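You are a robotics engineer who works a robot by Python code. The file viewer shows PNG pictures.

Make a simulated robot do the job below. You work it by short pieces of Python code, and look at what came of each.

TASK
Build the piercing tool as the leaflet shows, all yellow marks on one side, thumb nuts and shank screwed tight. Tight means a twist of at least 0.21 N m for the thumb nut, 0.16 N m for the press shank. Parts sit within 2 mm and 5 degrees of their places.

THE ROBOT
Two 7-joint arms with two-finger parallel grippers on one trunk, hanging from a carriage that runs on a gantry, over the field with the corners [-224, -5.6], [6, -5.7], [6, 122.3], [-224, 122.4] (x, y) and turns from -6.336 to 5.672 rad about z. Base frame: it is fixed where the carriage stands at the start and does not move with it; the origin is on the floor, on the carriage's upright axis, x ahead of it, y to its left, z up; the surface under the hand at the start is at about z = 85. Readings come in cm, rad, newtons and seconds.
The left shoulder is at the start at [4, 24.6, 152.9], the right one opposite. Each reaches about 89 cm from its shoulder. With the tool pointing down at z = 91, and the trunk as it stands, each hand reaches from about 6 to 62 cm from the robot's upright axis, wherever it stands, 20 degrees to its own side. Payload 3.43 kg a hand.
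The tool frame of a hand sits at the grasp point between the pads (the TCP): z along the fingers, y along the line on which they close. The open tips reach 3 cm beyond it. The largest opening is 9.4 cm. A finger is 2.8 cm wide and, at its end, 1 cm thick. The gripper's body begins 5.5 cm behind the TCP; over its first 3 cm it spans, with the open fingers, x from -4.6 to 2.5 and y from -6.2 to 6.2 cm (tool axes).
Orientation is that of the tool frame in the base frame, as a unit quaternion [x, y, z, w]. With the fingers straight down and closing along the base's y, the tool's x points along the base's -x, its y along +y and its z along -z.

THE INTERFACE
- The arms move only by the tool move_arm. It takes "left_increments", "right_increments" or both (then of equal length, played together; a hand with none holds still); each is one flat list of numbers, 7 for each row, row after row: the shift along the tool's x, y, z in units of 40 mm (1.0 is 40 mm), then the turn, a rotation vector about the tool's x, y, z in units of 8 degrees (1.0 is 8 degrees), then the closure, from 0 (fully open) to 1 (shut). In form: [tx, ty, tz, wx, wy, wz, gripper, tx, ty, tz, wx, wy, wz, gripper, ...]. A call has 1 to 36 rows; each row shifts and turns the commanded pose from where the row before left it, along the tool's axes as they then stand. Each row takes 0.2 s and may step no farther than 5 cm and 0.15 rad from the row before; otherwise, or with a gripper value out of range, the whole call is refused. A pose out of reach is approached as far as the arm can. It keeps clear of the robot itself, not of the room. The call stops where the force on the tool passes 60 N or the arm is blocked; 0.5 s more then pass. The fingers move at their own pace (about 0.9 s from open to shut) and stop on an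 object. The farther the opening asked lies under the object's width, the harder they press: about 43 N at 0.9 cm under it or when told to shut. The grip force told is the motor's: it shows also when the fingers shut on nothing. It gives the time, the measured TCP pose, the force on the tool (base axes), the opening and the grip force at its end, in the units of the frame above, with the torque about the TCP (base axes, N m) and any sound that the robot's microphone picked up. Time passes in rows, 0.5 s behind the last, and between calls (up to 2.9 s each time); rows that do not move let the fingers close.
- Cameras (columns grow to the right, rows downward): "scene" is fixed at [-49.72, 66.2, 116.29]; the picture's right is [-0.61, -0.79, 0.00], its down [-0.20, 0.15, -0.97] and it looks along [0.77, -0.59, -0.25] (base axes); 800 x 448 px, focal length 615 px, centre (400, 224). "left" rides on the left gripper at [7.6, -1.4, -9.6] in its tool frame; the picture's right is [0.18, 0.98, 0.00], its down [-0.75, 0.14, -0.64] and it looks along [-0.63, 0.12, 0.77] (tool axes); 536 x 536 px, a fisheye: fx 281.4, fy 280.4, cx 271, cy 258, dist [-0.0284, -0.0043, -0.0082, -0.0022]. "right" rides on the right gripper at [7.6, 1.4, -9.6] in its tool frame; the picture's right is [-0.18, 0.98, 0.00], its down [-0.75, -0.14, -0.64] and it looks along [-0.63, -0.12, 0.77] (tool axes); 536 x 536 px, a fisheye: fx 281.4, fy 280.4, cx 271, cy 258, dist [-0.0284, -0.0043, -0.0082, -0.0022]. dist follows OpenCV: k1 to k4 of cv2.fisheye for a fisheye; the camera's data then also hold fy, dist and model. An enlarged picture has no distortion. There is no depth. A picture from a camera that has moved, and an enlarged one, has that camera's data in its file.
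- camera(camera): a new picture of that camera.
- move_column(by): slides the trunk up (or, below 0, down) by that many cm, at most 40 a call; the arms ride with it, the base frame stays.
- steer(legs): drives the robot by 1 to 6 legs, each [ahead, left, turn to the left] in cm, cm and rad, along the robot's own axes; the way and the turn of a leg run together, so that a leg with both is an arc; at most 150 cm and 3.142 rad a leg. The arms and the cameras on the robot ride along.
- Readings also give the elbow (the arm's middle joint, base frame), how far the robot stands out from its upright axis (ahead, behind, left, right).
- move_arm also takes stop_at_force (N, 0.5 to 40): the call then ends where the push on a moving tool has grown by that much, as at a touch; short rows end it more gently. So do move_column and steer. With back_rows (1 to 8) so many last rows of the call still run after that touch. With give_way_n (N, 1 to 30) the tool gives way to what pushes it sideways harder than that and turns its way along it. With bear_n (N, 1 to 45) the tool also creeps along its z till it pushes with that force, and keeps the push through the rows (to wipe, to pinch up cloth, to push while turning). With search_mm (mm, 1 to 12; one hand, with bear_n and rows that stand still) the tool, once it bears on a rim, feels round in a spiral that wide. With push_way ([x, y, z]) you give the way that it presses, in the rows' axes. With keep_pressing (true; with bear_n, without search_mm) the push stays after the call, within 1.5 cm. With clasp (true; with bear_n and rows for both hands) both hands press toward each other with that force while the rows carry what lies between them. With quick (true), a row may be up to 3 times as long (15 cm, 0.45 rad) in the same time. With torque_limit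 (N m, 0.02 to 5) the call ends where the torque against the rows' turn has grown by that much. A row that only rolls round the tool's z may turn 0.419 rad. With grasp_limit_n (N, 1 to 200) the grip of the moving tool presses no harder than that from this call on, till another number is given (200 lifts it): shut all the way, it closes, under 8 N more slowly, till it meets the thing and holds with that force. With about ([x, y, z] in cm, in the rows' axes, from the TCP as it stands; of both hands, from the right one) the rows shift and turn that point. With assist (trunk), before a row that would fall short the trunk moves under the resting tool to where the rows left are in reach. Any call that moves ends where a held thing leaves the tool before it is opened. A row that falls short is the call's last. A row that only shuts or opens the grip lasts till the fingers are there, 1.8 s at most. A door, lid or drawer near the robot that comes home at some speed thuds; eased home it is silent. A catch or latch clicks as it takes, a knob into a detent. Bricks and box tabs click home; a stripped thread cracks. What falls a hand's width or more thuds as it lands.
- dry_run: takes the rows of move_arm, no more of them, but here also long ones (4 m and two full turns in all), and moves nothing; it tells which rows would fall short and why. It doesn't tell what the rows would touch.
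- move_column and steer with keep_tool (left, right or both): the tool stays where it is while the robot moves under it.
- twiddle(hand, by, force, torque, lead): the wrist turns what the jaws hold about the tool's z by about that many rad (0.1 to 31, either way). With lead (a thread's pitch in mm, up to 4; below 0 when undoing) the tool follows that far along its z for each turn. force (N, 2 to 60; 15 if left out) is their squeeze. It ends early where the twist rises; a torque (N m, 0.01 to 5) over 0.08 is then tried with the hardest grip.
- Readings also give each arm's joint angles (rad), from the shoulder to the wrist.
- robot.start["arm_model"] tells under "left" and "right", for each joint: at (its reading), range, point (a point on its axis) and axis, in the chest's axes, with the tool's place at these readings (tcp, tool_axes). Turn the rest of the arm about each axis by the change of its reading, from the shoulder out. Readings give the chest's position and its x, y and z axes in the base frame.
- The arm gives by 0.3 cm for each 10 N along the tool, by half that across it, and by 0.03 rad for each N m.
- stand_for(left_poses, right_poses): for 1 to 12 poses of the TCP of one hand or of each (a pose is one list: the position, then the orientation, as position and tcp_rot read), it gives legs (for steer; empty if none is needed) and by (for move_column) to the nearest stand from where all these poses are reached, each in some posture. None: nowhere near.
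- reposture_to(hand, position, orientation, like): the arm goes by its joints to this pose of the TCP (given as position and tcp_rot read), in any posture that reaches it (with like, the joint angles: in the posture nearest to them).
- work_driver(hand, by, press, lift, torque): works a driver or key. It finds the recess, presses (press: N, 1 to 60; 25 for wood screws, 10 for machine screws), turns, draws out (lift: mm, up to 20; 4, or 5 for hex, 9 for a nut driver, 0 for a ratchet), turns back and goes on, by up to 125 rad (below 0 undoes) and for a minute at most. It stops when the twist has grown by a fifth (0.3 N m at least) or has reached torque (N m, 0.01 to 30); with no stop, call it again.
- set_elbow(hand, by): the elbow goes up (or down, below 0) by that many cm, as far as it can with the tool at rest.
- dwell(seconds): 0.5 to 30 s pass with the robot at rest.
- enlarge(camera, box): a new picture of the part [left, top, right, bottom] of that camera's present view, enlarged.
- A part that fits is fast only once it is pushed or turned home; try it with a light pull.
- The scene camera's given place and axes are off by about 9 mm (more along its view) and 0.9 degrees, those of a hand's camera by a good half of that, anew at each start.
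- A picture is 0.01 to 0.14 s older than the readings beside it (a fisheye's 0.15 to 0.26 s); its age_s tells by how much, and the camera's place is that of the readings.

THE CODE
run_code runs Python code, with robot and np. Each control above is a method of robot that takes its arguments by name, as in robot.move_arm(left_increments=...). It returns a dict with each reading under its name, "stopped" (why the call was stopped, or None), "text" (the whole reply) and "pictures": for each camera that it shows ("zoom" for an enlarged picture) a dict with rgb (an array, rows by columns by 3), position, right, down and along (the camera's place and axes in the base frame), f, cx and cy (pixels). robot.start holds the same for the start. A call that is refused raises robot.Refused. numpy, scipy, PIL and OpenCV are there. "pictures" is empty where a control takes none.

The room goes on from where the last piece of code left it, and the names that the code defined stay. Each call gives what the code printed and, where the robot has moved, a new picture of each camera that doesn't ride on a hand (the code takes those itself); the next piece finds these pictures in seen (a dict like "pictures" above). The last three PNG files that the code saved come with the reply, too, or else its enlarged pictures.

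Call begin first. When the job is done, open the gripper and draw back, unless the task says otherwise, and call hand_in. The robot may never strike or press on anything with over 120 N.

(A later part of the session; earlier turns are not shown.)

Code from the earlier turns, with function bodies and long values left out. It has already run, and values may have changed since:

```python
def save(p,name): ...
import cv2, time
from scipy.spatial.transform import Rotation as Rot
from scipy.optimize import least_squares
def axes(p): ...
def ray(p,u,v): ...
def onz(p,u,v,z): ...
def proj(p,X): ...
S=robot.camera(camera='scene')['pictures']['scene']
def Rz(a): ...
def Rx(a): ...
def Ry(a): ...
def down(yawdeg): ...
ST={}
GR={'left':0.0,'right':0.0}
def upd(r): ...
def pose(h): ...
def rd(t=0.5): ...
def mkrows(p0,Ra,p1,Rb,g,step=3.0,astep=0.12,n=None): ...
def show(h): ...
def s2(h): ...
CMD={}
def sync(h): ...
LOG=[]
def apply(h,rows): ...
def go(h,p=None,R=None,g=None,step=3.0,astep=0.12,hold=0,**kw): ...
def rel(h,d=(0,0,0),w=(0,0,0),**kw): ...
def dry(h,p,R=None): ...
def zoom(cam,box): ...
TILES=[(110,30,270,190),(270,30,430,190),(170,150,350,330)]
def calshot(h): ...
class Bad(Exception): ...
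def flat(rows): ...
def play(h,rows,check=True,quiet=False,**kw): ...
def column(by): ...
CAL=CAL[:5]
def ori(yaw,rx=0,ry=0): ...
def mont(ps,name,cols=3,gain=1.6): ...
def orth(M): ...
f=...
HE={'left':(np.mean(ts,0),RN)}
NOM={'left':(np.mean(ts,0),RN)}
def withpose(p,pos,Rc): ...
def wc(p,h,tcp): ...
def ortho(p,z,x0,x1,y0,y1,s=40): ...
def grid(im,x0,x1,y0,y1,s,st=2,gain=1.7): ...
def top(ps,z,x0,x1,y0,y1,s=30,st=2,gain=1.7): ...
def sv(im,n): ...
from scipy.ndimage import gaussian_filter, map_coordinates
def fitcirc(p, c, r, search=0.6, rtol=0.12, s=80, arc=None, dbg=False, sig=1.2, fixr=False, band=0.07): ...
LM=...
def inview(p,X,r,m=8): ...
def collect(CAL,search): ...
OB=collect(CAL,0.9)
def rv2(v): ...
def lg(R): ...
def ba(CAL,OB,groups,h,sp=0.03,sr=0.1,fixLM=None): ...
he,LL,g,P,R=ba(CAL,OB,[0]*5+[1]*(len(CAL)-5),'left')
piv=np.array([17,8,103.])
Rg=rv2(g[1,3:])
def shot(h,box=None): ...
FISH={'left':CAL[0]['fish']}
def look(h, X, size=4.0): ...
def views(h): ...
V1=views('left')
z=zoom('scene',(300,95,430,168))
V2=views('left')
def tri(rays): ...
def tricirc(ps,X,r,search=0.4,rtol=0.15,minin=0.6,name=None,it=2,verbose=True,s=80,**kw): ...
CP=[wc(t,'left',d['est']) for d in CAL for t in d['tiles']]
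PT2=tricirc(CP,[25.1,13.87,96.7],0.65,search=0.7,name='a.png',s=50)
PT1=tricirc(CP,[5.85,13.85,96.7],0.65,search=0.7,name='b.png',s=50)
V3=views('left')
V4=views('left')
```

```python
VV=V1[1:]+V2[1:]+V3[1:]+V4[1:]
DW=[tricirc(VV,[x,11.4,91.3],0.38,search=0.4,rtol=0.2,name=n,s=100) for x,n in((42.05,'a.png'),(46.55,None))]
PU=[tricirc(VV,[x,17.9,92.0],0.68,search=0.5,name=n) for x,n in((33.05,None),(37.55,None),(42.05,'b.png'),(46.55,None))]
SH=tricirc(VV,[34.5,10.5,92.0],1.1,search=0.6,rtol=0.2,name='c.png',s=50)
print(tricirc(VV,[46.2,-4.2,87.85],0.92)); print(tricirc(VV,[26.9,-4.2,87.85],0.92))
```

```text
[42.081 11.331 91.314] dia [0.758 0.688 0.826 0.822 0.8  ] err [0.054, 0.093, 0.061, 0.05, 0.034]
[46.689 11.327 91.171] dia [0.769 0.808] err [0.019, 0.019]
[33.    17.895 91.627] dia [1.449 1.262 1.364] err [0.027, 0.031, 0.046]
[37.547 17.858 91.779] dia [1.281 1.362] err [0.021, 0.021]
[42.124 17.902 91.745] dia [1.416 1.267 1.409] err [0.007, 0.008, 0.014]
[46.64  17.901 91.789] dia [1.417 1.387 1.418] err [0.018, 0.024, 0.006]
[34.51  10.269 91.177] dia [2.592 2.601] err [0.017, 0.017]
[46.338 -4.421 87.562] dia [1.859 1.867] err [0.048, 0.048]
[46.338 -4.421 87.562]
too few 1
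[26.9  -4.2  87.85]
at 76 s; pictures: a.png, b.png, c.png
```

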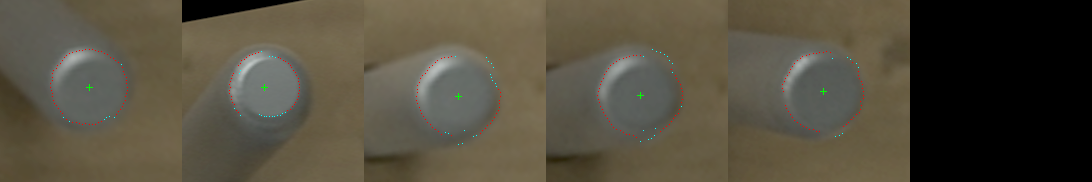

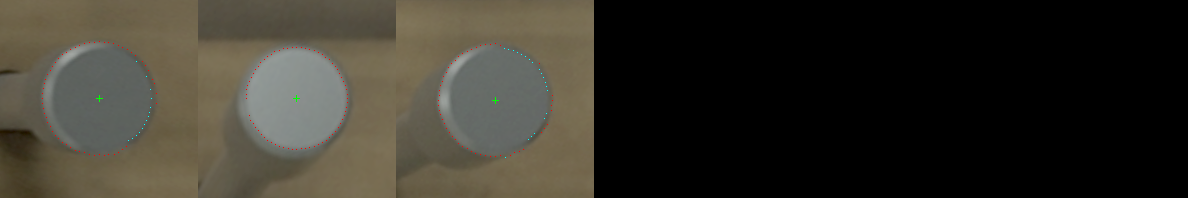

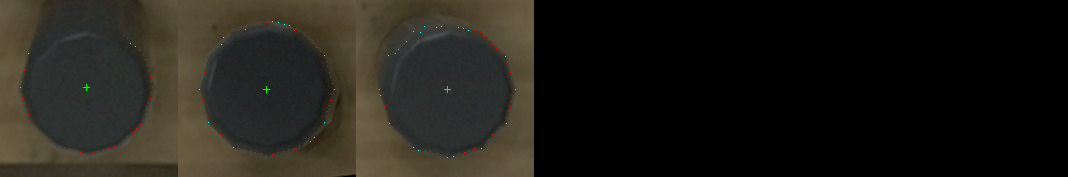

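```python
def grip(h,w=None,c=None,**kw):
    GR[h]=float(np.clip(1-w/9.42,0,1)) if c is None else c
    r=play(h,[[0]*6+[GR[h]]],**kw); return r
def tips(h): 
    p,R=CMD[h]; return p+R@np.array([0,0,3.0])
def gt(h,p=None,R=None,**kw):
    # go by the finger tip point
    R=CMD[h][1] if R is None else R; p=tips(h) if p is None else np.asarray(p,float)
    return go(h,p-R@np.array([0,0,3.0]),R,**kw)
gt('left',(42.08,11.35,99),down(0))
for w in (6,4,2,1,0):
    grip('left',w); print(w,ST['left_grip_width'],ST['left_gripper_force'])
a=look('left',tips('left'),6)
grip('left',2.4); gt('left',(42.08,11.35,92.2)); rd()
b=look('left',tips('left'),6)
def mark(p,Xs,gain=1.6,col=(0,255,0)):
    im=np.clip(np.asarray(p['rgb'],float)*gain,0,255).astype(np.uint8).copy()
    for X in np.atleast_2d(Xs):
        u,v=proj(p,X); cv2.drawMarker(im,(int(round(u)),int(round(v))),col,0,9)
    return im
def toolpts(p,pts): return p['tcp'][0]+np.asarray(pts,float)@p['tcp'][1].T
mont([mark(a,toolpts(a,[[1.4,0,3],[-1.4,0,3],[0,0,3],[1.4,0,0],[1.4,1,3],[1.4,-1,3]])),mark(b,np.vstack([toolpts(b,[[1.4,1.2,3],[-1.4,1.2,3],[1.4,-1.2,3],[-1.4,-1.2,3]]),[42.08,11.35,91.25],[42.08,11.35,88]]))],'a.png',cols=2,gain=1); show('left')
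```

```text
6 5.99 0.1
4 4.01 0.1
2 2.0 0.0
1 1.01 0.0
0 0.0 33.3
left p [41.96 11.3  95.31] ypr [-0.229 -0.115 -0.114] F [-0.1, 0.6, -0.1] T [-0.01, 0.01, 0.0] w 2.4 gf 0.1 j [0.061, 0.134, 0.407, 1.197, -0.354, -1.288, 1.504]
at 83 s; pictures: scene, a.png
```

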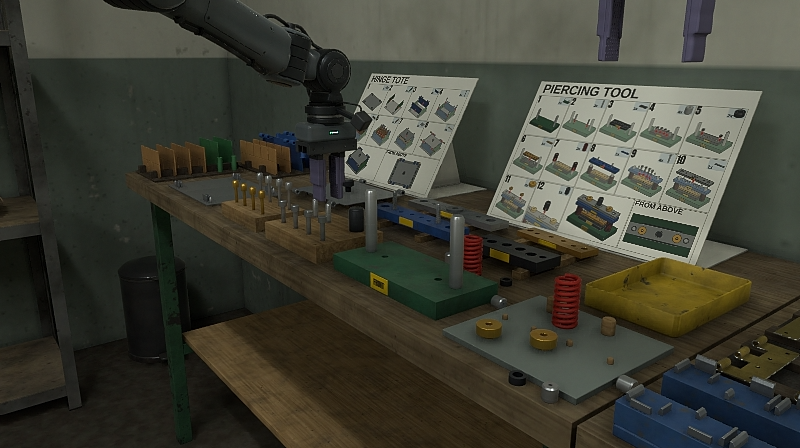

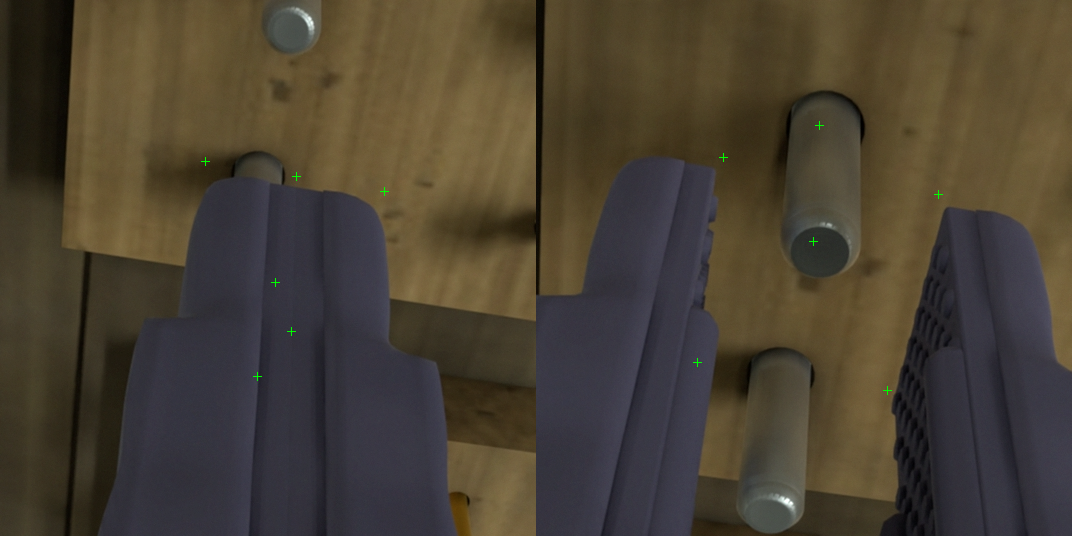

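```python
o=fitcirc(b,[42.1,11.4,91.25],0.32,search=0.2,rtol=0.15,dbg=True,s=120); print(o['c'],o['r'],o['inl'])
c=o['c']
gt('left',(c[0],c[1],89.95),stop_at_force=6); show('left')
a=look('left',tips('left'),5)
r=grip('left',0,grasp_limit_n=20); rd(); show('left')
b=look('left',tips('left'),5)
r=rel('left',(0,0,1.0),step=0.3,stop_at_force=12); show('left')
r=rel('left',(0,0,4.0),step=1.0,stop_at_force=12); rd(); show('left')
c1=look('left',tips('left')-[0,0,2],8)
z=zoom('scene',(280,160,380,216))
mont([a,b,c1],'a.png'); save(z,'b.png')
```

```text
[42.227 11.458 91.25 ] 0.3633224503052172 0.9583333333333334
left p [42.23 11.33 92.76] ypr [-0.229 -0.115 -0.114] F [-0.3, 0.3, -0.3] T [-0.03, 0.02, 0.03] w 2.4 gf 0.2 j [0.082, 0.155, 0.377, 1.096, -0.321, -1.211, 1.491]
left p [42.23 11.33 92.77] ypr [-0.229 -0.115 -0.114] F [-0.6, 0.5, 0.7] T [0.01, 0.0, 0.01] w 0.85 gf 25.8 j [0.082, 0.155, 0.377, 1.096, -0.321, -1.211, 1.491]
left p [42.17 11.47 94.05] ypr [-0.229 -0.115 -0.114] F [0.1, -0.1, -1.3] T [0.01, 0.05, -0.03] w 0.85 gf 25.3 j [0.072, 0.145, 0.391, 1.143, -0.332, -1.244, 1.492]
left p [42.17 11.49 98.09] ypr [-0.229 -0.115 -0.114] F [1.0, -0.7, -1.2] T [-0.01, -0.01, -0.01] w 0.85 gf 25.9 j [0.04, 0.099, 0.454, 1.312, -0.374, -1.377, 1.489]
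at 90 s; pictures: scene, a.png, b.png
```

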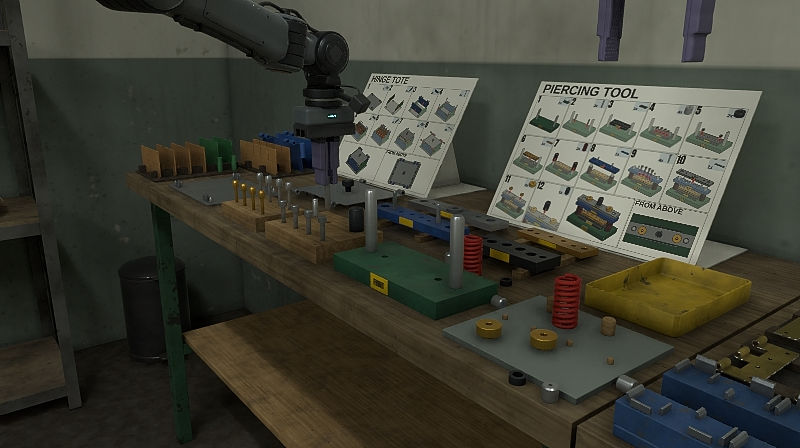

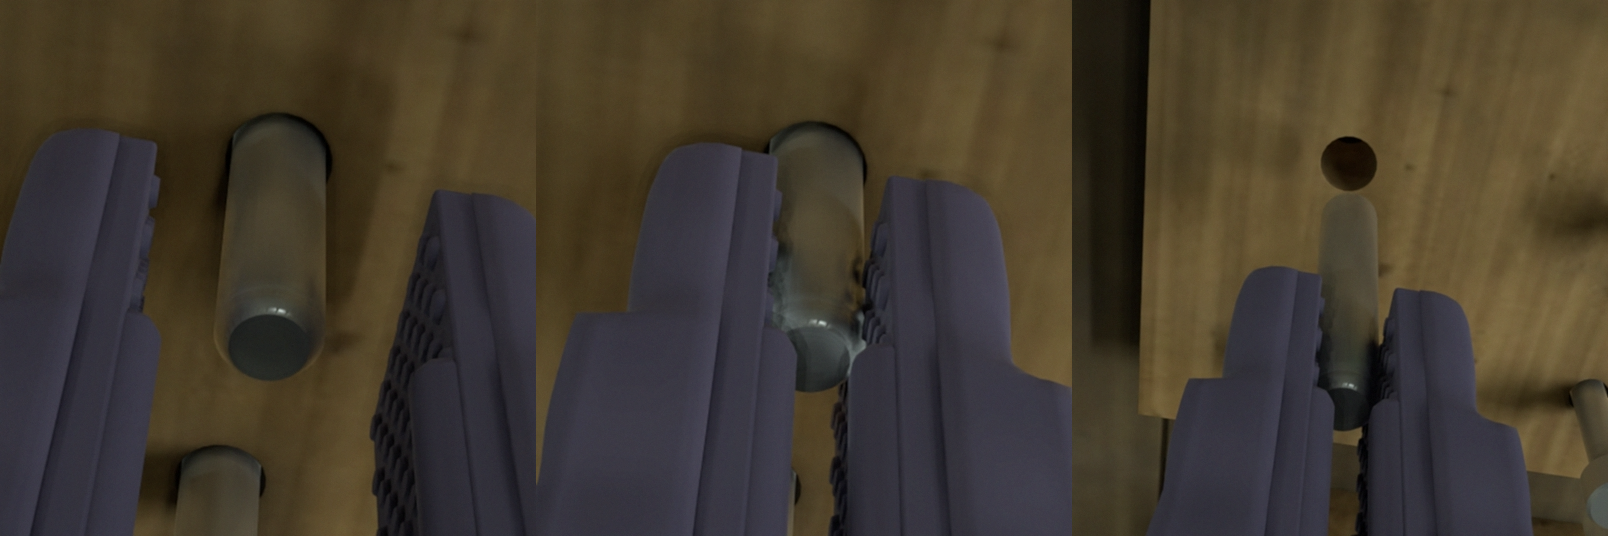

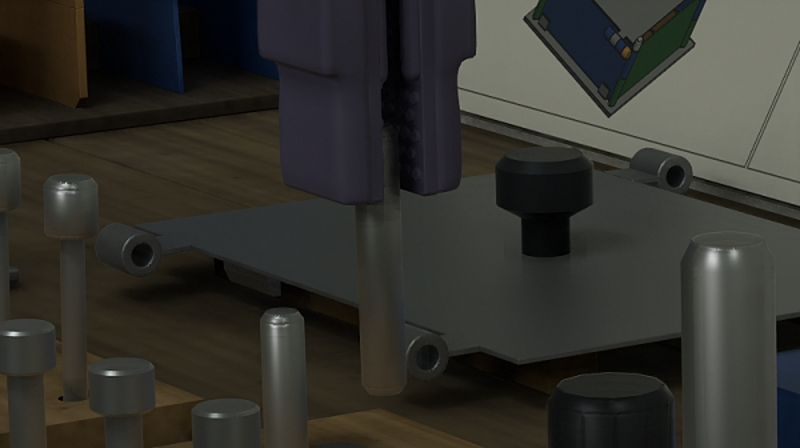

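```python
o=fitcirc(c1,[42.2,11.4,88.0],0.54,search=0.3); print(o,CMD['left'][0])
H1=LL['h1'].copy(); H2=LL['h2'].copy(); H1[2]=H2[2]=87.555
# scene calibration
S0=dict(S); SC=[np.array(S['position'],float),axes(S).T.copy()]
k=280/800
obs=[(H2,(157,246)),(H1,(308,312)),(PT2,(116,57)),(PT1,(363,130)),(LL['sp'],(503,311)),(LL['d0'],(608,248)),(LL['s1'],(695,215)),(LL['s5'],(575,173))]
obs=[(X,ray(S0,330+u*k,170+v*k)) for X,(u,v) in obs]
def solve_scene(obs,base,sig):
    C0=np.array(S0['position'],float); Rs0=orth(axes(S0).T)
    cam=[(X,base.T@d) for X,d in obs]
    def f(x):
        C=C0+x[:3]; Rr=rv2(x[3:])@Rs0
        e=[(Rr.T@(X-C))/np.linalg.norm(X-C)-d for X,d in cam]
        return np.concatenate([np.ravel(e)/sig,x[:3]/0.9,x[3:]/0.016])
    s=least_squares(f,np.zeros(6),loss='soft_l1'); print(s.x[:3],np.degrees(s.x[3:]),np.linalg.norm(s.fun[:-6].reshape(-1,3),axis=1))
    return [C0+s.x[:3],rv2(s.x[3:])@Rs0]
SC=solve_scene(obs,axes(S0).T,0.001)
def slook(X,w=134):
    uv=proj(withpose(S0,*SC),X); hh=w*0.28
    u=np.clip(uv[0],w/2,800-w/2); v=np.clip(uv[1],hh,448-hh)
    return withpose(zoom('scene',[u-w/2,v-hh,u+w/2,v+hh]),*SC)
gt('left',(42.2,11.45,103.5)); gt('left',(H2[0],H2[1],103.5)); gt('left',(H2[0],H2[1],93.5),step=2); rd(); show('left')
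a=look('left',H2+[0,0,1],6); o=fitcirc(a,H2,0.535,search=0.3); print(o,tips('left'))
z=slook(H2+[0,0,2]); t=tips('left')
sv(mark(a,[H2,t-[0,0,4.3]]),'a.png'); sv(mark(z,[H2,t,t-[0,0,4.3],PT2]),'b.png')
```

```text
{'c': array([42.091, 11.377, 88.   ]), 'r': np.float64(0.5573992873809581), 'inl': np.float64(0.9166666666666666), 'score': np.float64(0.9471579495924508)} [42.227 11.458 97.95 ]
[-0.192 -0.65   0.564] [0.484 0.465 0.106] [0.786 0.318 0.431 0.378 0.126 0.097 0.592 0.999]
left p [21.65 13.81 96.54] ypr [-0.229 -0.115 -0.114] F [-0.1, 0.8, 0.2] T [0.02, -0.01, 0.02] w 0.85 gf 25.7 j [-0.098, 0.075, -0.086, 1.47, -0.297, -1.356, 1.962]
{'c': array([21.543, 13.948, 87.555]), 'r': np.float64(0.5415582919763169), 'inl': np.float64(0.5972222222222222), 'score': np.float64(0.3683954037835402)} [21.565 13.864 93.5  ]
at 95 s; pictures: scene, a.png, b.png
```

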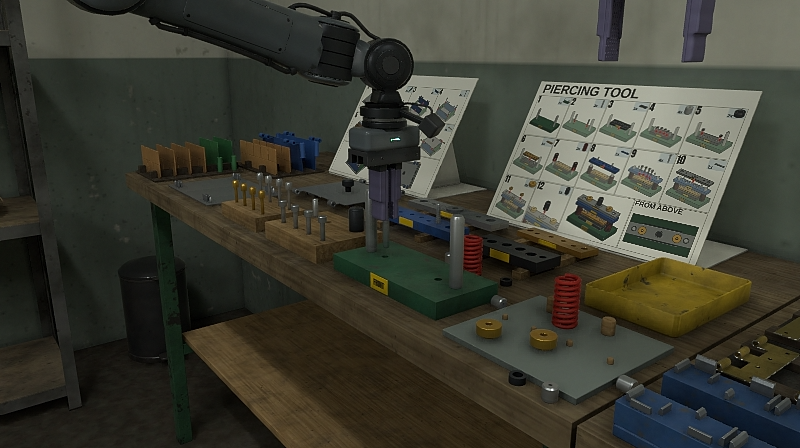

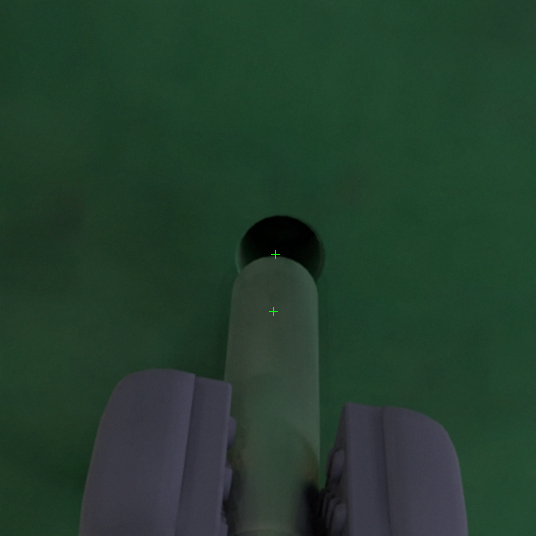

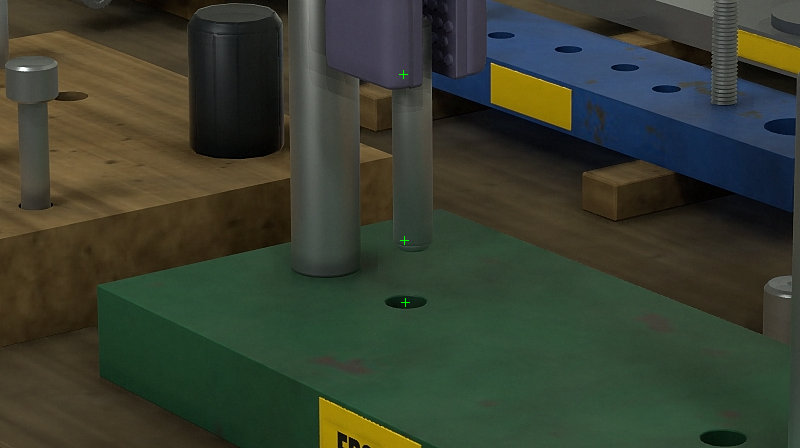

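```python
def fitcyl(p,c,r,z0,z1,search=0.3,rtol=0.06,s=200):
    c=np.array(c[:2],float); v=c-p['position'][:2]; D=np.linalg.norm(v); v/=D; n=np.array([-v[1],v[0]])
    re=r/np.sqrt(1-(r/D)**2)
    ss=np.arange(-re-search-0.15,re+search+0.15,1/s); zs=np.linspace(z1,z0,max(12,int((z1-z0)*60)))
    P=np.zeros((len(zs),len(ss),3)); P[...,:2]=c+ss[None,:,None]*n; P[...,2]=zs[:,None]
    uv=proj(p,P).astype(np.float32); im=cv2.remap(np.asarray(p['rgb']),uv[...,0],uv[...,1],cv2.INTER_CUBIC).astype(float)
    L=np.sqrt(im+4); g=np.linalg.norm(np.stack([gaussian_filter(L[...,k],(4,0.015*s),order=(0,1)) for k in range(3)],-1),axis=-1)
    g=np.sqrt(g).mean(0)
    best=(-1,)
    for w in range(int(2*re*(1-rtol)*s),int(2*re*(1+rtol)*s)+1):
        sc=g[:-w]*g[w:]; mid=(ss[:-w]+ss[w:])/2; sc=sc*(np.abs(mid)<=search); k=sc.argmax()
        if sc[k]>best[0]: best=(sc[k],k,k+w)
    off=(ss[best[1]]+ss[best[2]])/2
    d=np.clip(255*(im/255)**0.6,0,255).astype(np.uint8); d[::4,best[1]]=(255,0,0); d[::4,best[2]]=(255,0,0)
    return dict(n=n,off=off,pt=c+off*n,dia=(ss[best[2]]-ss[best[1]])*r/re,img=d)
def solve2(n1,o1,n2,o2): return np.linalg.solve(np.array([n1,n2]),np.array([o1,o2]))
oh=fitcirc(z,H2,0.535,search=0.2,dbg=True); print(oh['c'],oh['r'],oh['inl'])
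for zz in ((89.6,90.4),(92,93)):
    oc=fitcyl(z,H2,0.5,*zz); print(oc['n'],oc['off'],oc['dia'],(oc['pt']-oh['c'][:2])@oc['n'])
oa=fitcyl(a,H2,0.5,89.8,91); print(oa['n'],oa['off'],oa['dia'],(oa['pt']-o['c'][:2])@oa['n'])
rel('left',(0.19,0.07,-1.3)); rd(); t=tips('left')
a=look('left',H2+[0,0,1],5); z=slook(H2+[0,0,2])
oc=fitcyl(z,H2,0.5,88.3,89.5); print(oc['n'],oc['off'],oc['dia'],(oc['pt']-oh['c'][:2])@oc['n'])
sv(mark(a,[H2,t-[0,0,4.3]]),'a.png'); sv(mark(z,[H2,t,t-[0,0,4.3],PT2]),'b.png'); mont([oc['img'],oa['img'],oh['img']],'c.png',gain=1)
```

```text
[21.566 13.852 87.555] 0.5099551093414239 0.6944444444444444
[0.586 0.81 ] -0.2100080333469349 1.009983772899907 -0.2014189892796485
[0.586 0.81 ] -0.20250803334693485 1.0049838532320856 -0.19391898927964882
[-0.122  0.993] 0.01894474336130042 1.0278307495561416 -0.06650319323315747
[0.586 0.81 ] -0.050008033346934766 1.009983772899907 -0.04141898927964817
at 96 s; pictures: scene, a.png, b.png, c.png
```

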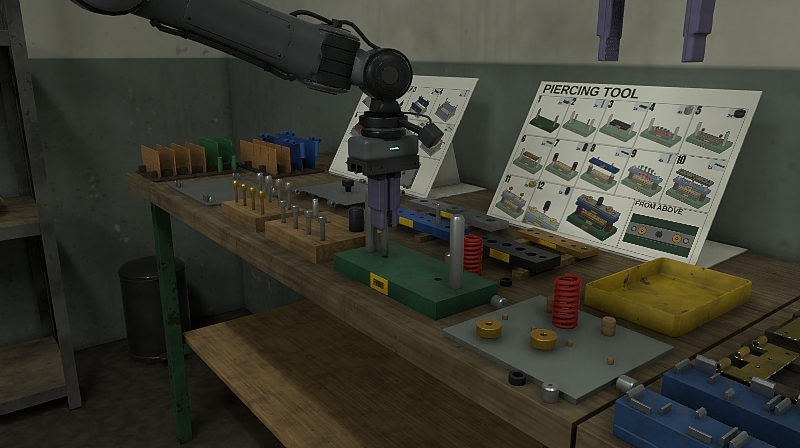

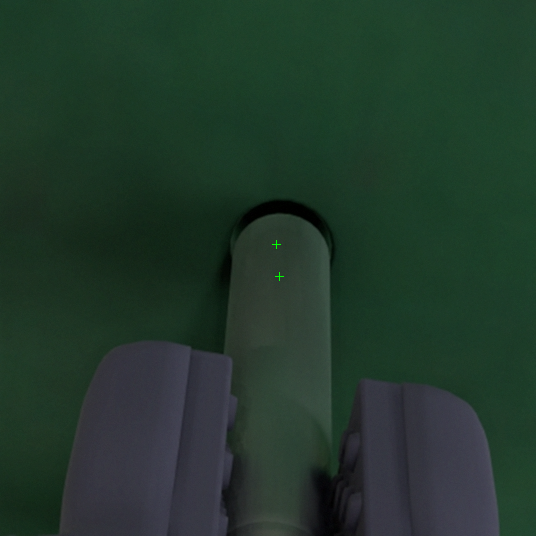

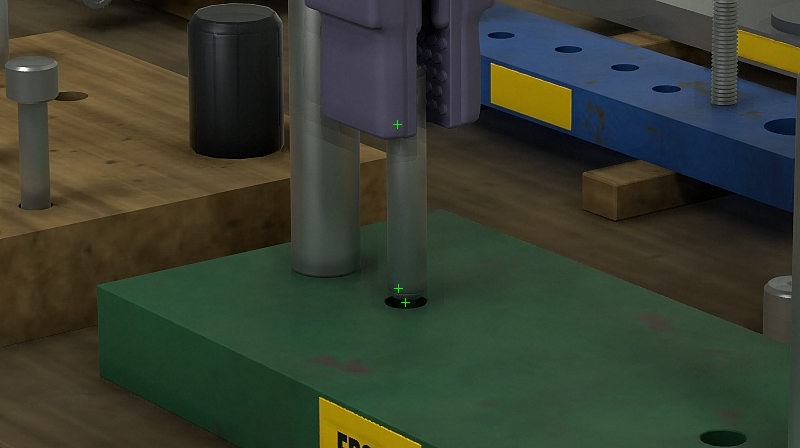

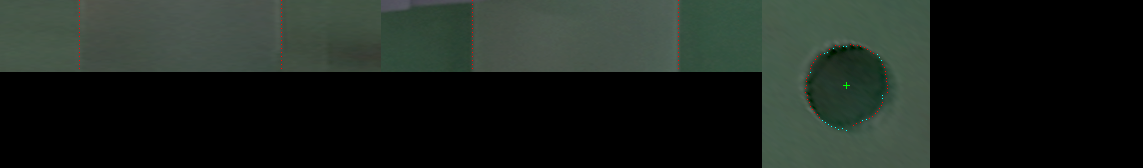

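```python
def F(h): return np.array(ST[h+'_ft_force'],float)
def descend(h,dist,chunk=0.5,f=6,step=0.1,fmax=None,d=(0,0,-1)):
    done=0; d=np.array(d,float); F0=F(h)
    while done<dist-1e-6:
        s=min(chunk,dist-done); pb=CMD[h][0].copy(); Rb=CMD[h][1].copy()
        r=rel(h,d*s,step=step,stop_at_force=f,hold=2,quiet=True); done+=s
        print('  tips',tips(h),'meas z %.2f'%(ST[h+'_position'][2]-3),'F',F(h),'T',ST[h+'_wrist_torque'],r['stopped'] or '')
        if r['stopped']:
            # keep the tracked sideways place and orientation, take depth from the reading
            pm=pose(h)[0]; CMD[h]=(pb+d*((pm-pb)@d),Rb); return r
        if -(F(h)@d)>(fmax or f): return r
    return r
rel('left',(0.03,0.02,0))
r=descend('left',2.7); print(r['text'])
z=slook(H2+[0,0,2]); save(z,'b.png')
```

```text
tips [21.785 13.954 91.7  ] meas z 91.77 F [ 1.1 -0.4  0.2] T [-0.03, -0.11, -0.03] 
  tips [21.785 13.954 91.2  ] meas z 91.39 F [ 0.7  0.2 -0.5] T [0.0, 0.01, 0.04] 
  tips [21.785 13.954 90.7  ] meas z 90.68 F [0.  0.2 0.4] T [-0.01, -0.01, -0.01] 
  tips [21.906 13.794 90.51 ] meas z 90.51 F [-0.2 -0.4  1. ] T [0.02, -0.02, -0.06] stopped in row 5 (left hand): the force on the tool changed by as much as was asked; the commanded pose now lies on the row's line, as far along as the tool got
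t: 102.4
left_position: [21.9, 13.8, 93.51]
left_tcp_rot: [0.002, 1.0, -0.001, 0.001]
left_ft_force: [-0.2, -0.4, 1.0]
left_wrist_torque: [0.02, -0.02, -0.06]
left_grip_width: 0.85
left_gripper_force: 25.7
left_joint angles: [-0.068, 0.089, -0.117, 1.356, -0.26, -1.267, 1.951]
left_elbow: [26.99, 46.72, 125.97]
right_position: [-9.44, -0.64, 119.08]
right_tcp_rot: [0.711, 0.703, 0.0, 0.0]
right_ft_force: [0.8, -0.2, -1.1]
right_wrist_torque: [0.03, 0.0, 0.03]
right_grip_width: 9.41
right_gripper_force: 0.0
right_joint angles: [1.33, 0.283, -1.632, 1.26, -1.377, -0.18, 2.538]
right_elbow: [-31.46, 15.91, 152.02]
left joints allow a turn about the tool's z of: [6.283, -1.745]
trunk travel left (down, up): [-75.2, 2.9]
robot x, y, heading: [-0.31, 51.8, -1.581]
stands out: [60.0, 9.4, 33.0, 38.3]
chest position: [-0.0, 52.05, 159.82]
chest axes: [[-0.0117, -0.9999, 0.0], [0.9999, -0.0117, 0.0001], [-0.0001, 0.0, 1.0]]
stopped in row 5 (left hand): the force on the tool changed by as much as was asked; the commanded pose now lies on the row's line, as far along as the tool got
at 102 s; pictures: scene, b.png
```

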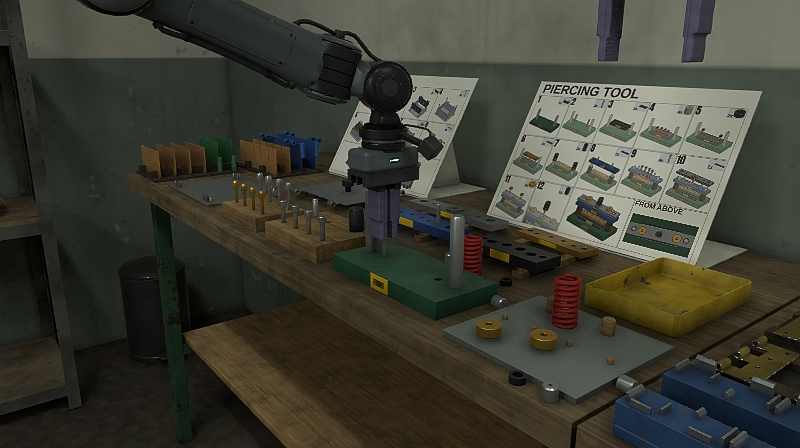

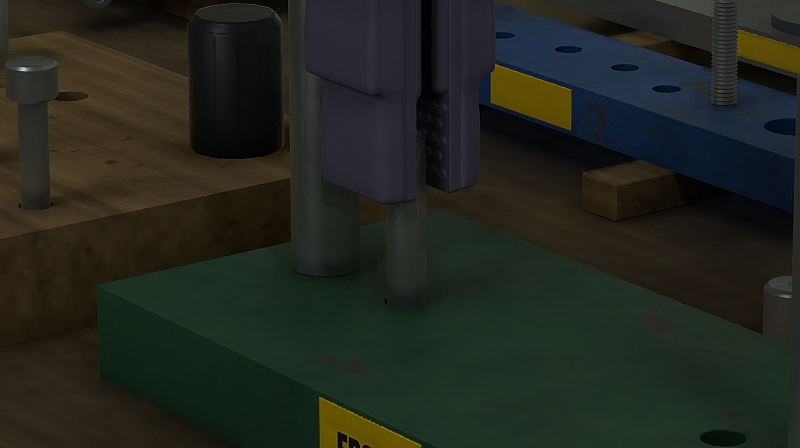

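```python
def resync(h,n=8,rot=True):
    L=[l for l in LOG if l[0]==h][-n:]
    if len(L)<2: return
    dp=np.mean([l[1] for l in L],0); dr=np.mean([l[2] for l in L],0)
    CMD[h]=(CMD[h][0]+dp,CMD[h][1]); LOG[:]=[(a,b-dp,c) if a==h else (a,b,c) for a,b,c in LOG]
    print('resync',dp,'rot mean',np.degrees(dr),len(L))
def clr(h): LOG[:]=[l for l in LOG if l[0]!=h]
r=descend('left',0.5,f=12)
grip('left',2.4); clr('left')
rel('left',(0,0,2),step=1); a=look('left',H2+[0,0,3],6); z=slook(H2+[0,0,2])
gt('left',(21.7,13.9,100)); gt('left',(21.7,11,100),down(-90)); gt('left',(35,11,100),down(-180)); gt('left',(46.65,11.35,97)); gt('left',(46.65,11.35,92.5)); resync('left',5); gt('left',(46.65,11.35,92.5)); rd(); show('left')
b=look('left',[46.65,11.35,90.5],5); o=fitcirc(b,[46.65,11.35,91.4],0.34,search=0.25,rtol=0.15,dbg=True,s=120); print(o['c'],o['r'],o['inl'])
mont([a,b,o['img']],'a.png'); save(z,'b.png')
```

```text
tips [21.882 13.784 90.51 ] meas z 90.51 F [ 1.4 -0.3  0.8] T [0.0, -0.07, -0.04] stopped in row 6 (left hand): the force on the tool changed by as much as was asked; the commanded pose now lies on the row's line, as far along as the tool got
resync [-0.116 -0.132  0.05 ] rot mean [-0.007 -0.075 -0.074] 5
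left p [46.55 11.26 95.54] ypr [-179.771    0.115    0.   ] F [-0.7, 0.6, 0.5] T [0.03, -0.04, -0.03] w 2.33 gf 0.1 j [0.127, 0.429, 0.197, 1.0, -0.878, -1.056, -1.018]
[46.558 11.331 91.4  ] 0.3737218850733546 0.3472222222222222
at 117 s; pictures: scene, a.png, b.png
```

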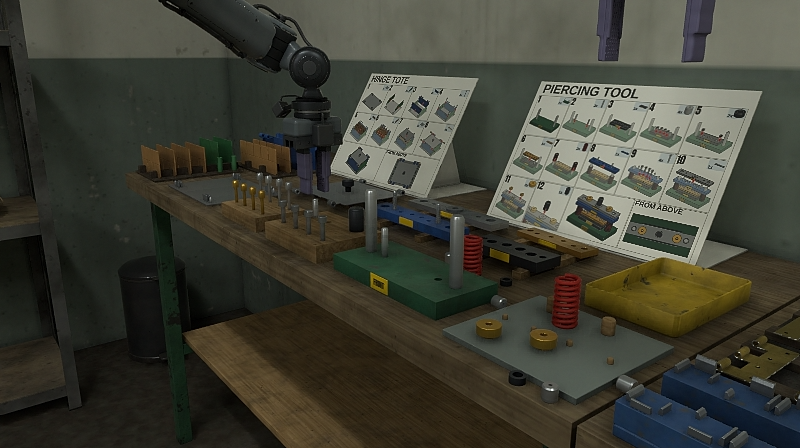

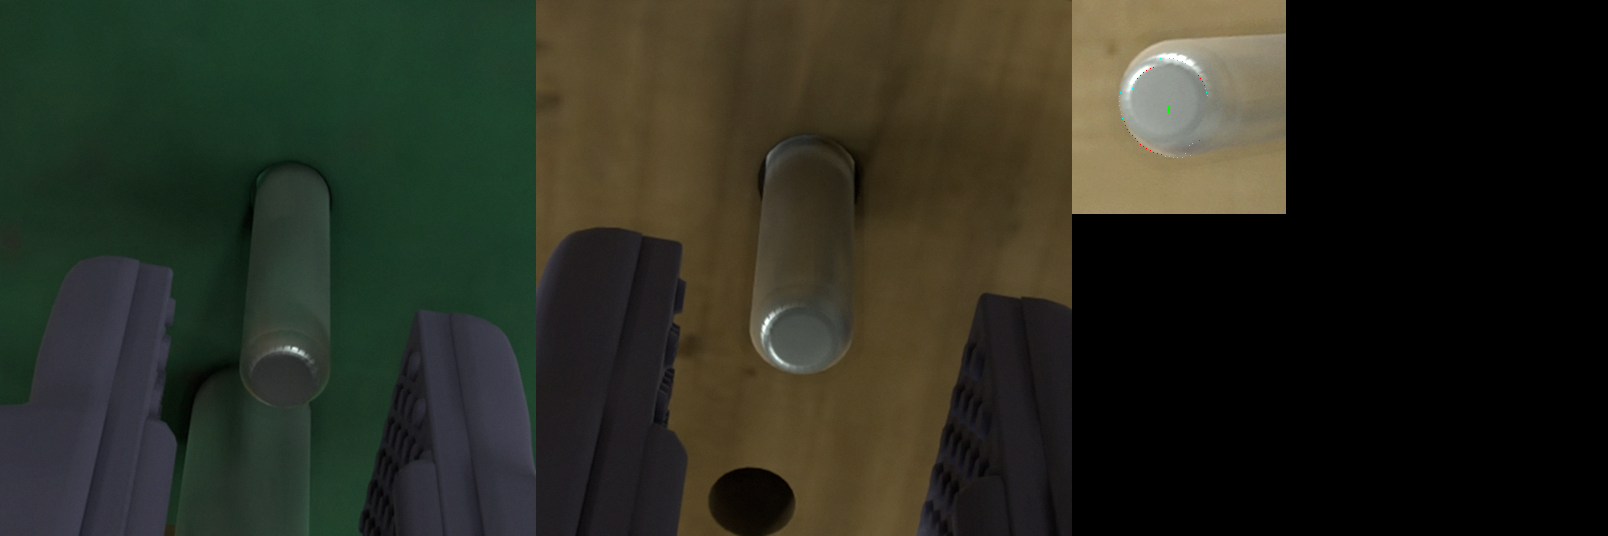

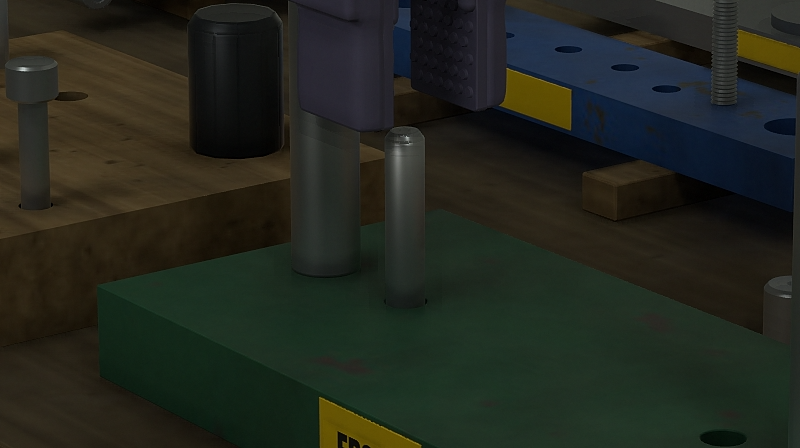

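```python
gt('left',(46.58,11.38,90.0),stop_at_force=6); r=grip('left',0,grasp_limit_n=20); rd(); show('left')
r=rel('left',(0,0,1.0),step=0.3,stop_at_force=12); r=rel('left',(0,0,4.0),step=1.0,stop_at_force=12); rd(); show('left')
c1=look('left',tips('left')-[0,0,2],8); o=fitcirc(c1,[46.6,11.4,88.0],0.54,search=0.3); print(o,tips('left'))
gt('left',(46.58,11.38,103.5)); gt('left',(H1[0],H1[1],103.5)); gt('left',(H1[0],H1[1],94.2),step=2); rd(); show('left')
a=look('left',H1+[0,0,1],6); o=fitcirc(a,H1,0.535,search=0.3); print(o,tips('left'))
z=slook(H1+[0,0,2]); t=tips('left')
oh=fitcirc(z,H1,0.535,search=0.2,dbg=True); print(oh['c'],oh['r'],oh['inl'])
for zz in ((90.2,91.2),(92.5,93.5)):
    oc=fitcyl(z,H1,0.5,*zz); print(oc['n'],oc['off'],oc['dia'],(oc['pt']-oh['c'][:2])@oc['n'])
oa=fitcyl(a,H1,0.5,90.5,91.6); print(oa['n'],oa['off'],oa['dia'],(oa['pt']-o['c'][:2])@oa['n'])
sv(mark(a,[H1,t-[0,0,4.45]]),'a.png'); sv(mark(z,[H1,t,t-[0,0,4.45],PT1]),'b.png')
```

```text
left p [46.64 11.26 93.15] ypr [179.542   0.115  -0.   ] F [-0.7, -1.5, 0.0] T [0.02, 0.0, 0.01] w 0.87 gf 26.7 j [0.164, 0.438, 0.122, 0.885, -0.777, -0.972, -1.091]
left p [46.66 11.26 98.05] ypr [179.542   0.115  -0.   ] F [-0.3, 0.2, -0.5] T [0.0, -0.01, 0.0] w 0.87 gf 26.6 j [0.11, 0.407, 0.281, 1.091, -0.983, -1.141, -0.972]
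{'c': array([46.452, 11.497, 88.   ]), 'r': np.float64(0.5577961148603039), 'inl': np.float64(1.0), 'score': np.float64(0.9875066399336659)} [46.58 11.38 95.  ]
left p [ 9.58 13.91 97.11] ypr [179.542   0.115  -0.   ] F [-0.3, -0.8, -0.3] T [0.01, -0.01, 0.0] w 0.87 gf 26.5 j [0.108, 0.145, -0.489, 1.342, -0.731, -1.304, -0.374]
{'c': array([ 9.257, 13.772, 87.555]), 'r': np.float64(0.5476923499697415), 'inl': np.float64(0.7083333333333334), 'score': np.float64(0.7094172465979302)} [ 9.369 13.845 94.2  ]
[ 9.248 13.91  87.555] 0.5153993552768884 0.75
[0.657 0.754] -0.05001010116602228 1.0099795960568414 -0.019350722983333513
[0.657 0.754] -0.06501010116602224 1.0099795960568416 -0.03435072298333318
[ 0.122 -0.993] -0.03605525663869963 0.9779360529757467 -0.09470154212798736
at 130 s; pictures: scene, a.png, b.png
```

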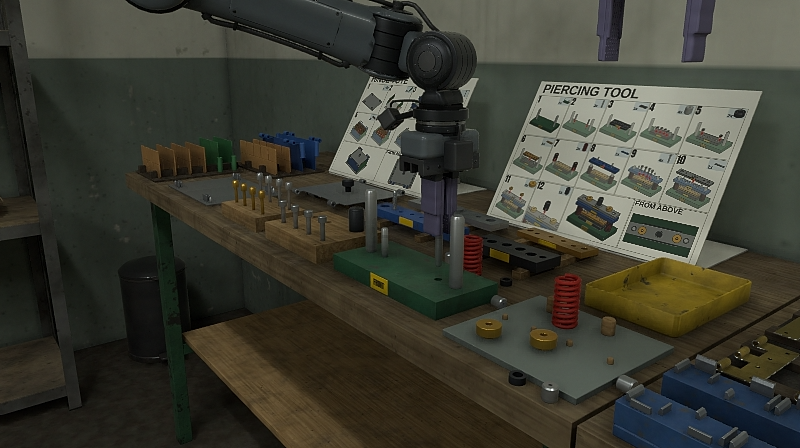

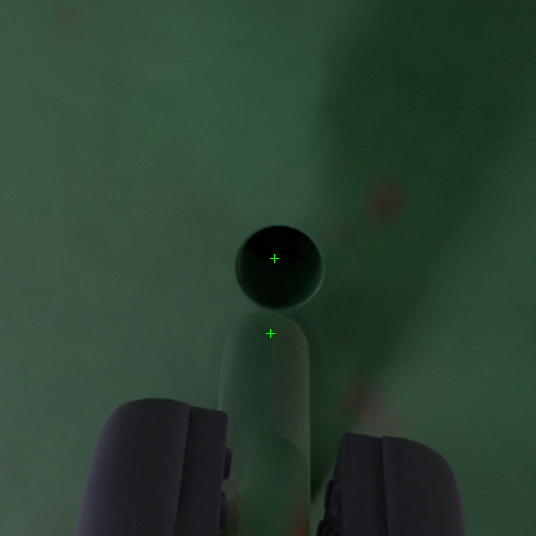

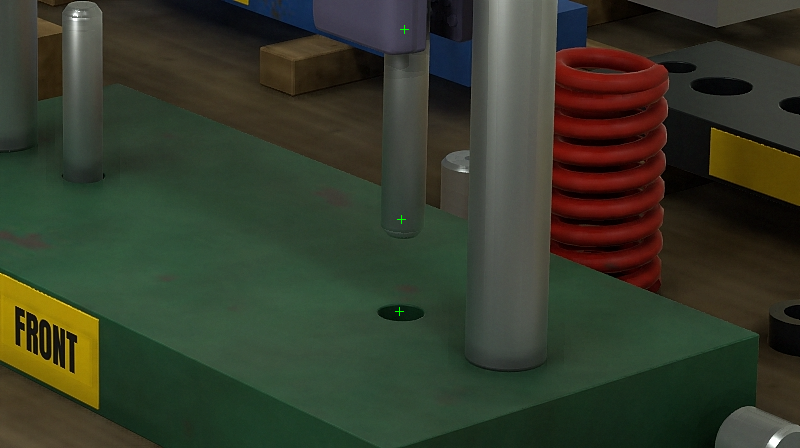

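```python
def descend(h,dist,chunk=0.5,f=6,step=0.1,fmax=None,d=(0,0,-1),verbose=True):
    done=0; d=np.array(d,float)
    while done<dist-1e-6:
        s=min(chunk,dist-done); pb=CMD[h][0].copy(); Rb=CMD[h][1].copy()
        r=rel(h,d*s,step=step,stop_at_force=f,hold=2,quiet=True); done+=s
        if r['stopped']:
            pm=pose(h)[0]; CMD[h]=(pb+d*((pm-pb)@d),Rb); clr(h)
        if verbose or r['stopped']: print('  tips',tips(h),'meas',pose(h)[0]+pose(h)[1]@[0,0,3],'F',F(h),'T',ST[h+'_wrist_torque'],(r['stopped'] or '')[:70])
        if r['stopped'] or -(F(h)@d)>(fmax or f): return r
    return r
rel('left',(0.11,-0.08,-1.7)); rd()
a=look('left',H1+[0,0,1],5); z=slook(H1+[0,0,2])
oc=fitcyl(z,H1,0.5,88.3,89.5); e=(oc['pt']-oh['c'][:2])@oc['n']; print(e)
if abs(e)<0.08:
    r=descend('left',2.5)
    z2=slook(H1+[0,0,2]); save(z2,'c.png')
sv(mark(a,[H1]),'a.png'); sv(mark(z,[H1]),'b.png')
```

```text
0.04064927701666765
  tips [ 9.479 13.765 92.   ] meas [ 9.586 13.76  91.76 ] F [-0.5 -0.1 -0.4] T [0.01, 0.03, -0.02] 
  tips [ 9.479 13.765 91.5  ] meas [ 9.586 13.84  91.37 ] F [0.4 0.1 0.3] T [-0.01, 0.0, 0.02] 
  tips [ 9.479 13.765 91.   ] meas [ 9.586 13.86  90.89 ] F [-0.3 -0.1 -0.1] T [-0.01, -0.01, -0.01] 
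  tips [ 9.479 13.765 90.61 ] meas [ 9.526 13.74  90.61 ] F [0.  0.3 0.5] T [0.02, 0.03, -0.01] stopped in row 6 (left hand): the force on the tool changed by as much
at 137 s; pictures: scene, c.png, a.png, b.png
```

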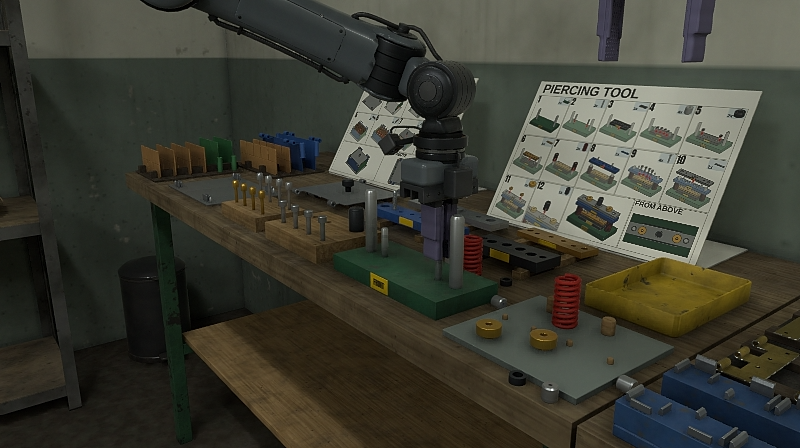

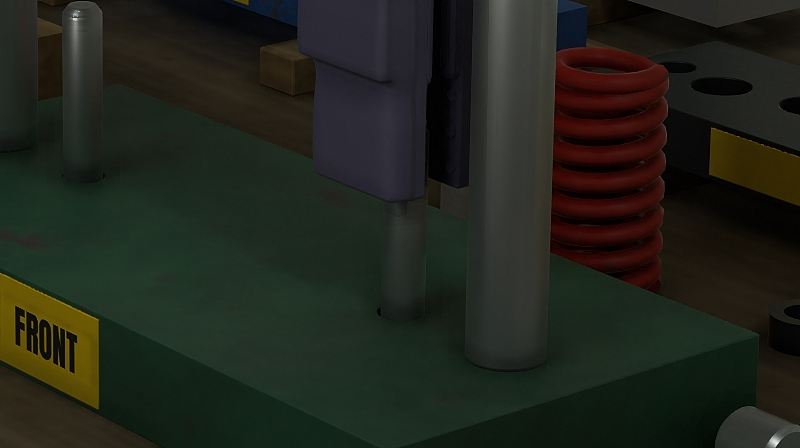

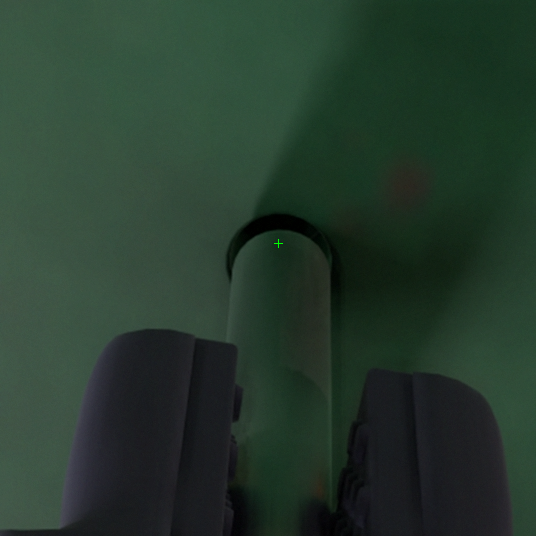

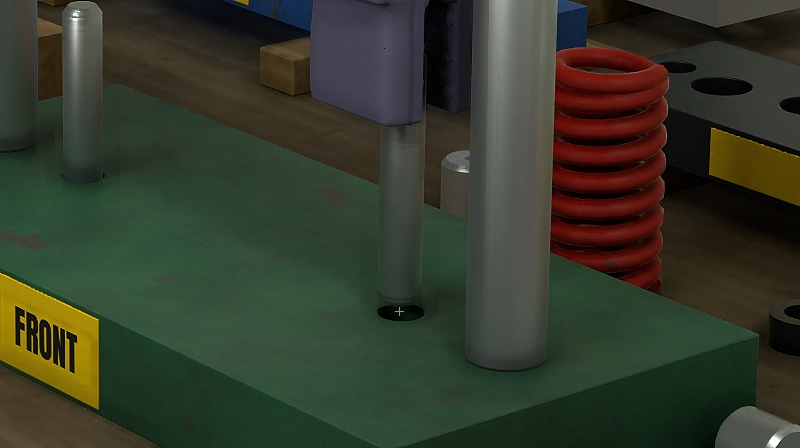

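```python
grip('left',2.4); rel('left',(0,0,2),step=1); gt('left',(9.5,13.8,100)); gt('left',(14,8,100),down(-128)); rd()
p,R=CMD['left']; z=slook(p+[0,0,7],260)
# side elevation in the tool's x-z plane
s=30; xs=np.arange(-10,14,1/s); zs=np.arange(-24,5,1/s); X,Z=np.meshgrid(xs,zs)
P=p+X[...,None]*R[:,0]+Z[...,None]*R[:,2]; uv=proj(z,P).astype(np.float32)
im=cv2.remap(np.asarray(z['rgb']),uv[...,0],uv[...,1],cv2.INTER_CUBIC); sv(grid(im,-10,14,-5,24,s,2,2.5),'a.png')
z2=slook(np.array([15.5,13.85,90]),160); sv(mark(z2,[H1+[0,0,4.3],H2+[0,0,4.3]]),'b.png')
```

```text
at 143 s; pictures: scene, a.png, b.png
```

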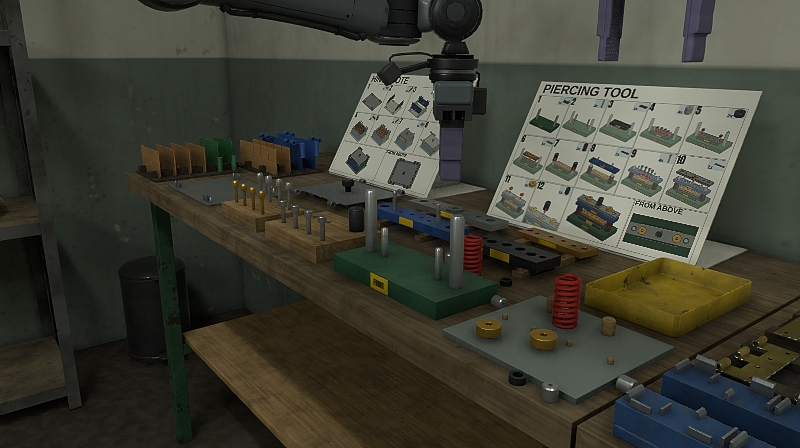

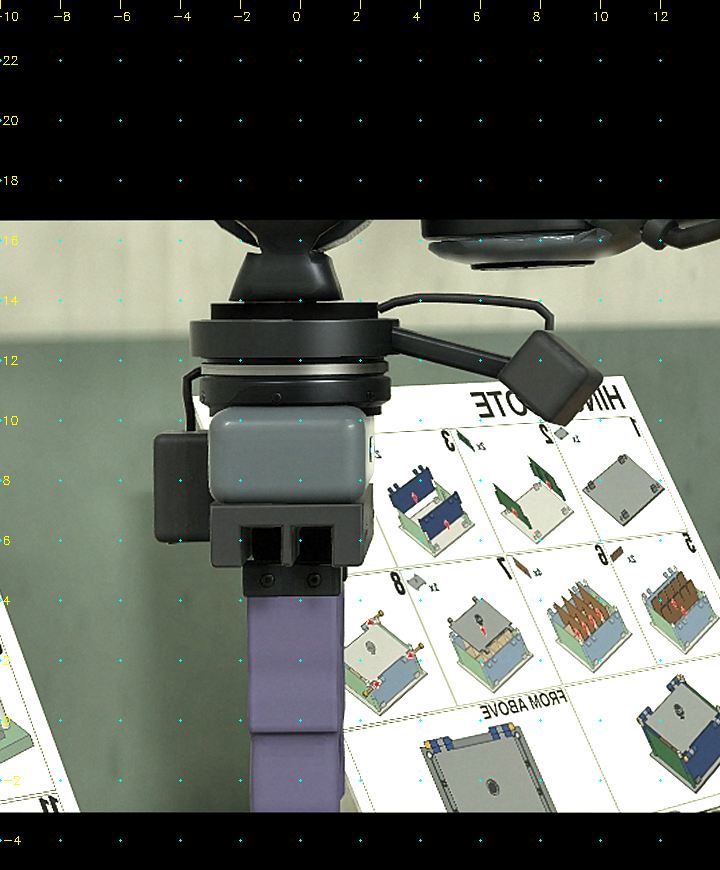

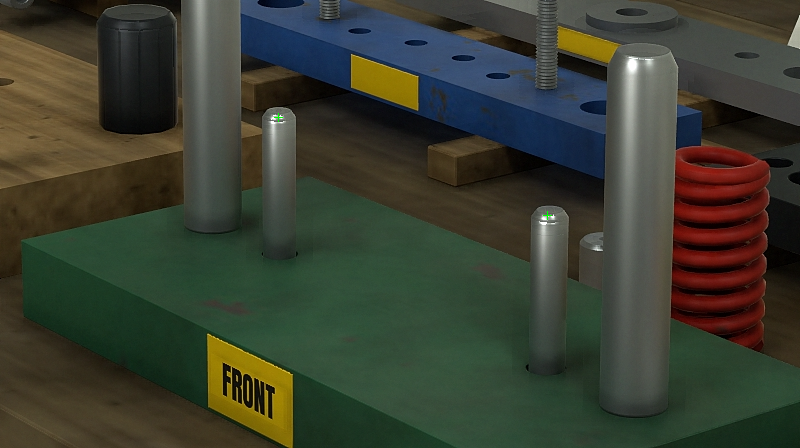

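```python
DT=[H1+[0,0,4.5],H2+[0,0,4.5]]
ps=[]
for p,y in (((14,8,100),-90),((15.5,11,100),-45),((19,12.85,100),0),((27,12.85,100),0)):
    gt('left',p,down(y)); rd()
    ps.append([look('left',X,3.5) for X in DT+[PT1,PT2]])
resync('left',6)
for k in range(4):
    X=(DT+[PT1,PT2])[k]; tricirc([q[k] for q in ps],X,0.33 if k<2 else 0.62,search=0.25,rtol=0.15,minin=0.4,name='ab'[k] +'.png' if k<2 else None,s=120,band=0.04)
DC=np.array([12.5,-4.157,87.855])
gt('left',(12.5,-4.15,100),down(0),g=1-7.0/9.42); gt('left',(12.5,-4.15,90)); rd(); show('left')
a=look('left',LL['d0'],4); b=look('left',LL['d5'],4); f=shot('left')
o0=fitcirc(a,LL['d0'],0.538,search=0.3); o5=fitcirc(b,LL['d5'],0.538,search=0.3); print(o0,o5)
mont([a,b,f],'c.png')
```

```text
resync [ 0.075 -0.01  -0.012] rot mean [ 0.02   0.122 -0.532] 6
[ 9.355 13.749 91.99 ] dia [0.752 0.75  0.742] err [0.065, 0.017, 0.068]
[21.546 13.952 92.033] dia [0.758 0.73  0.747] err [0.035, 0.038, 0.029]
[ 5.921 13.752 97.434] dia [1.198 1.353] err [0.023, 0.023]
[25.099 13.948 97.184] dia [1.407 1.358 1.355 1.39 ] err [0.04, 0.013, 0.036, 0.017]
Traceback (most recent call last):
  File "code27", line 11, in <module>
    gt('left',(12.5,-4.15,100),down(0),g=1-7.0/9.42); gt('left',(12.5,-4.15,90)); rd(); show('left')
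                                                      ~~^^^^^^^^^^^^^^^^^^^^^^^^
  File "code18", line 10, in gt
    return go(h,p-R@np.array([0,0,3.0]),R,**kw)
  File "code9", line 25, in go
    return play(h,mkrows(p0,Ra,p,R,GR[h],step,astep)+[[0]*6+[GR[h]]]*hold,**kw)
  File "code10", line 10, in play
    if not t.startswith('every row is in reach'): raise Bad('dry: '+t)
                                                  ^^^^^^^^^^^^^^^^^^^^
Bad: dry: left hand would fall short: row 4 (row 4: the arm is stretched; short by 1.9 cm and 0.0 rad; the last pose is in reach with the trunk moved by -15.0 cm; with assist the robot looks for a place from which the rows are in reach)
at 153 s; pictures: scene, a.png, b.png
```

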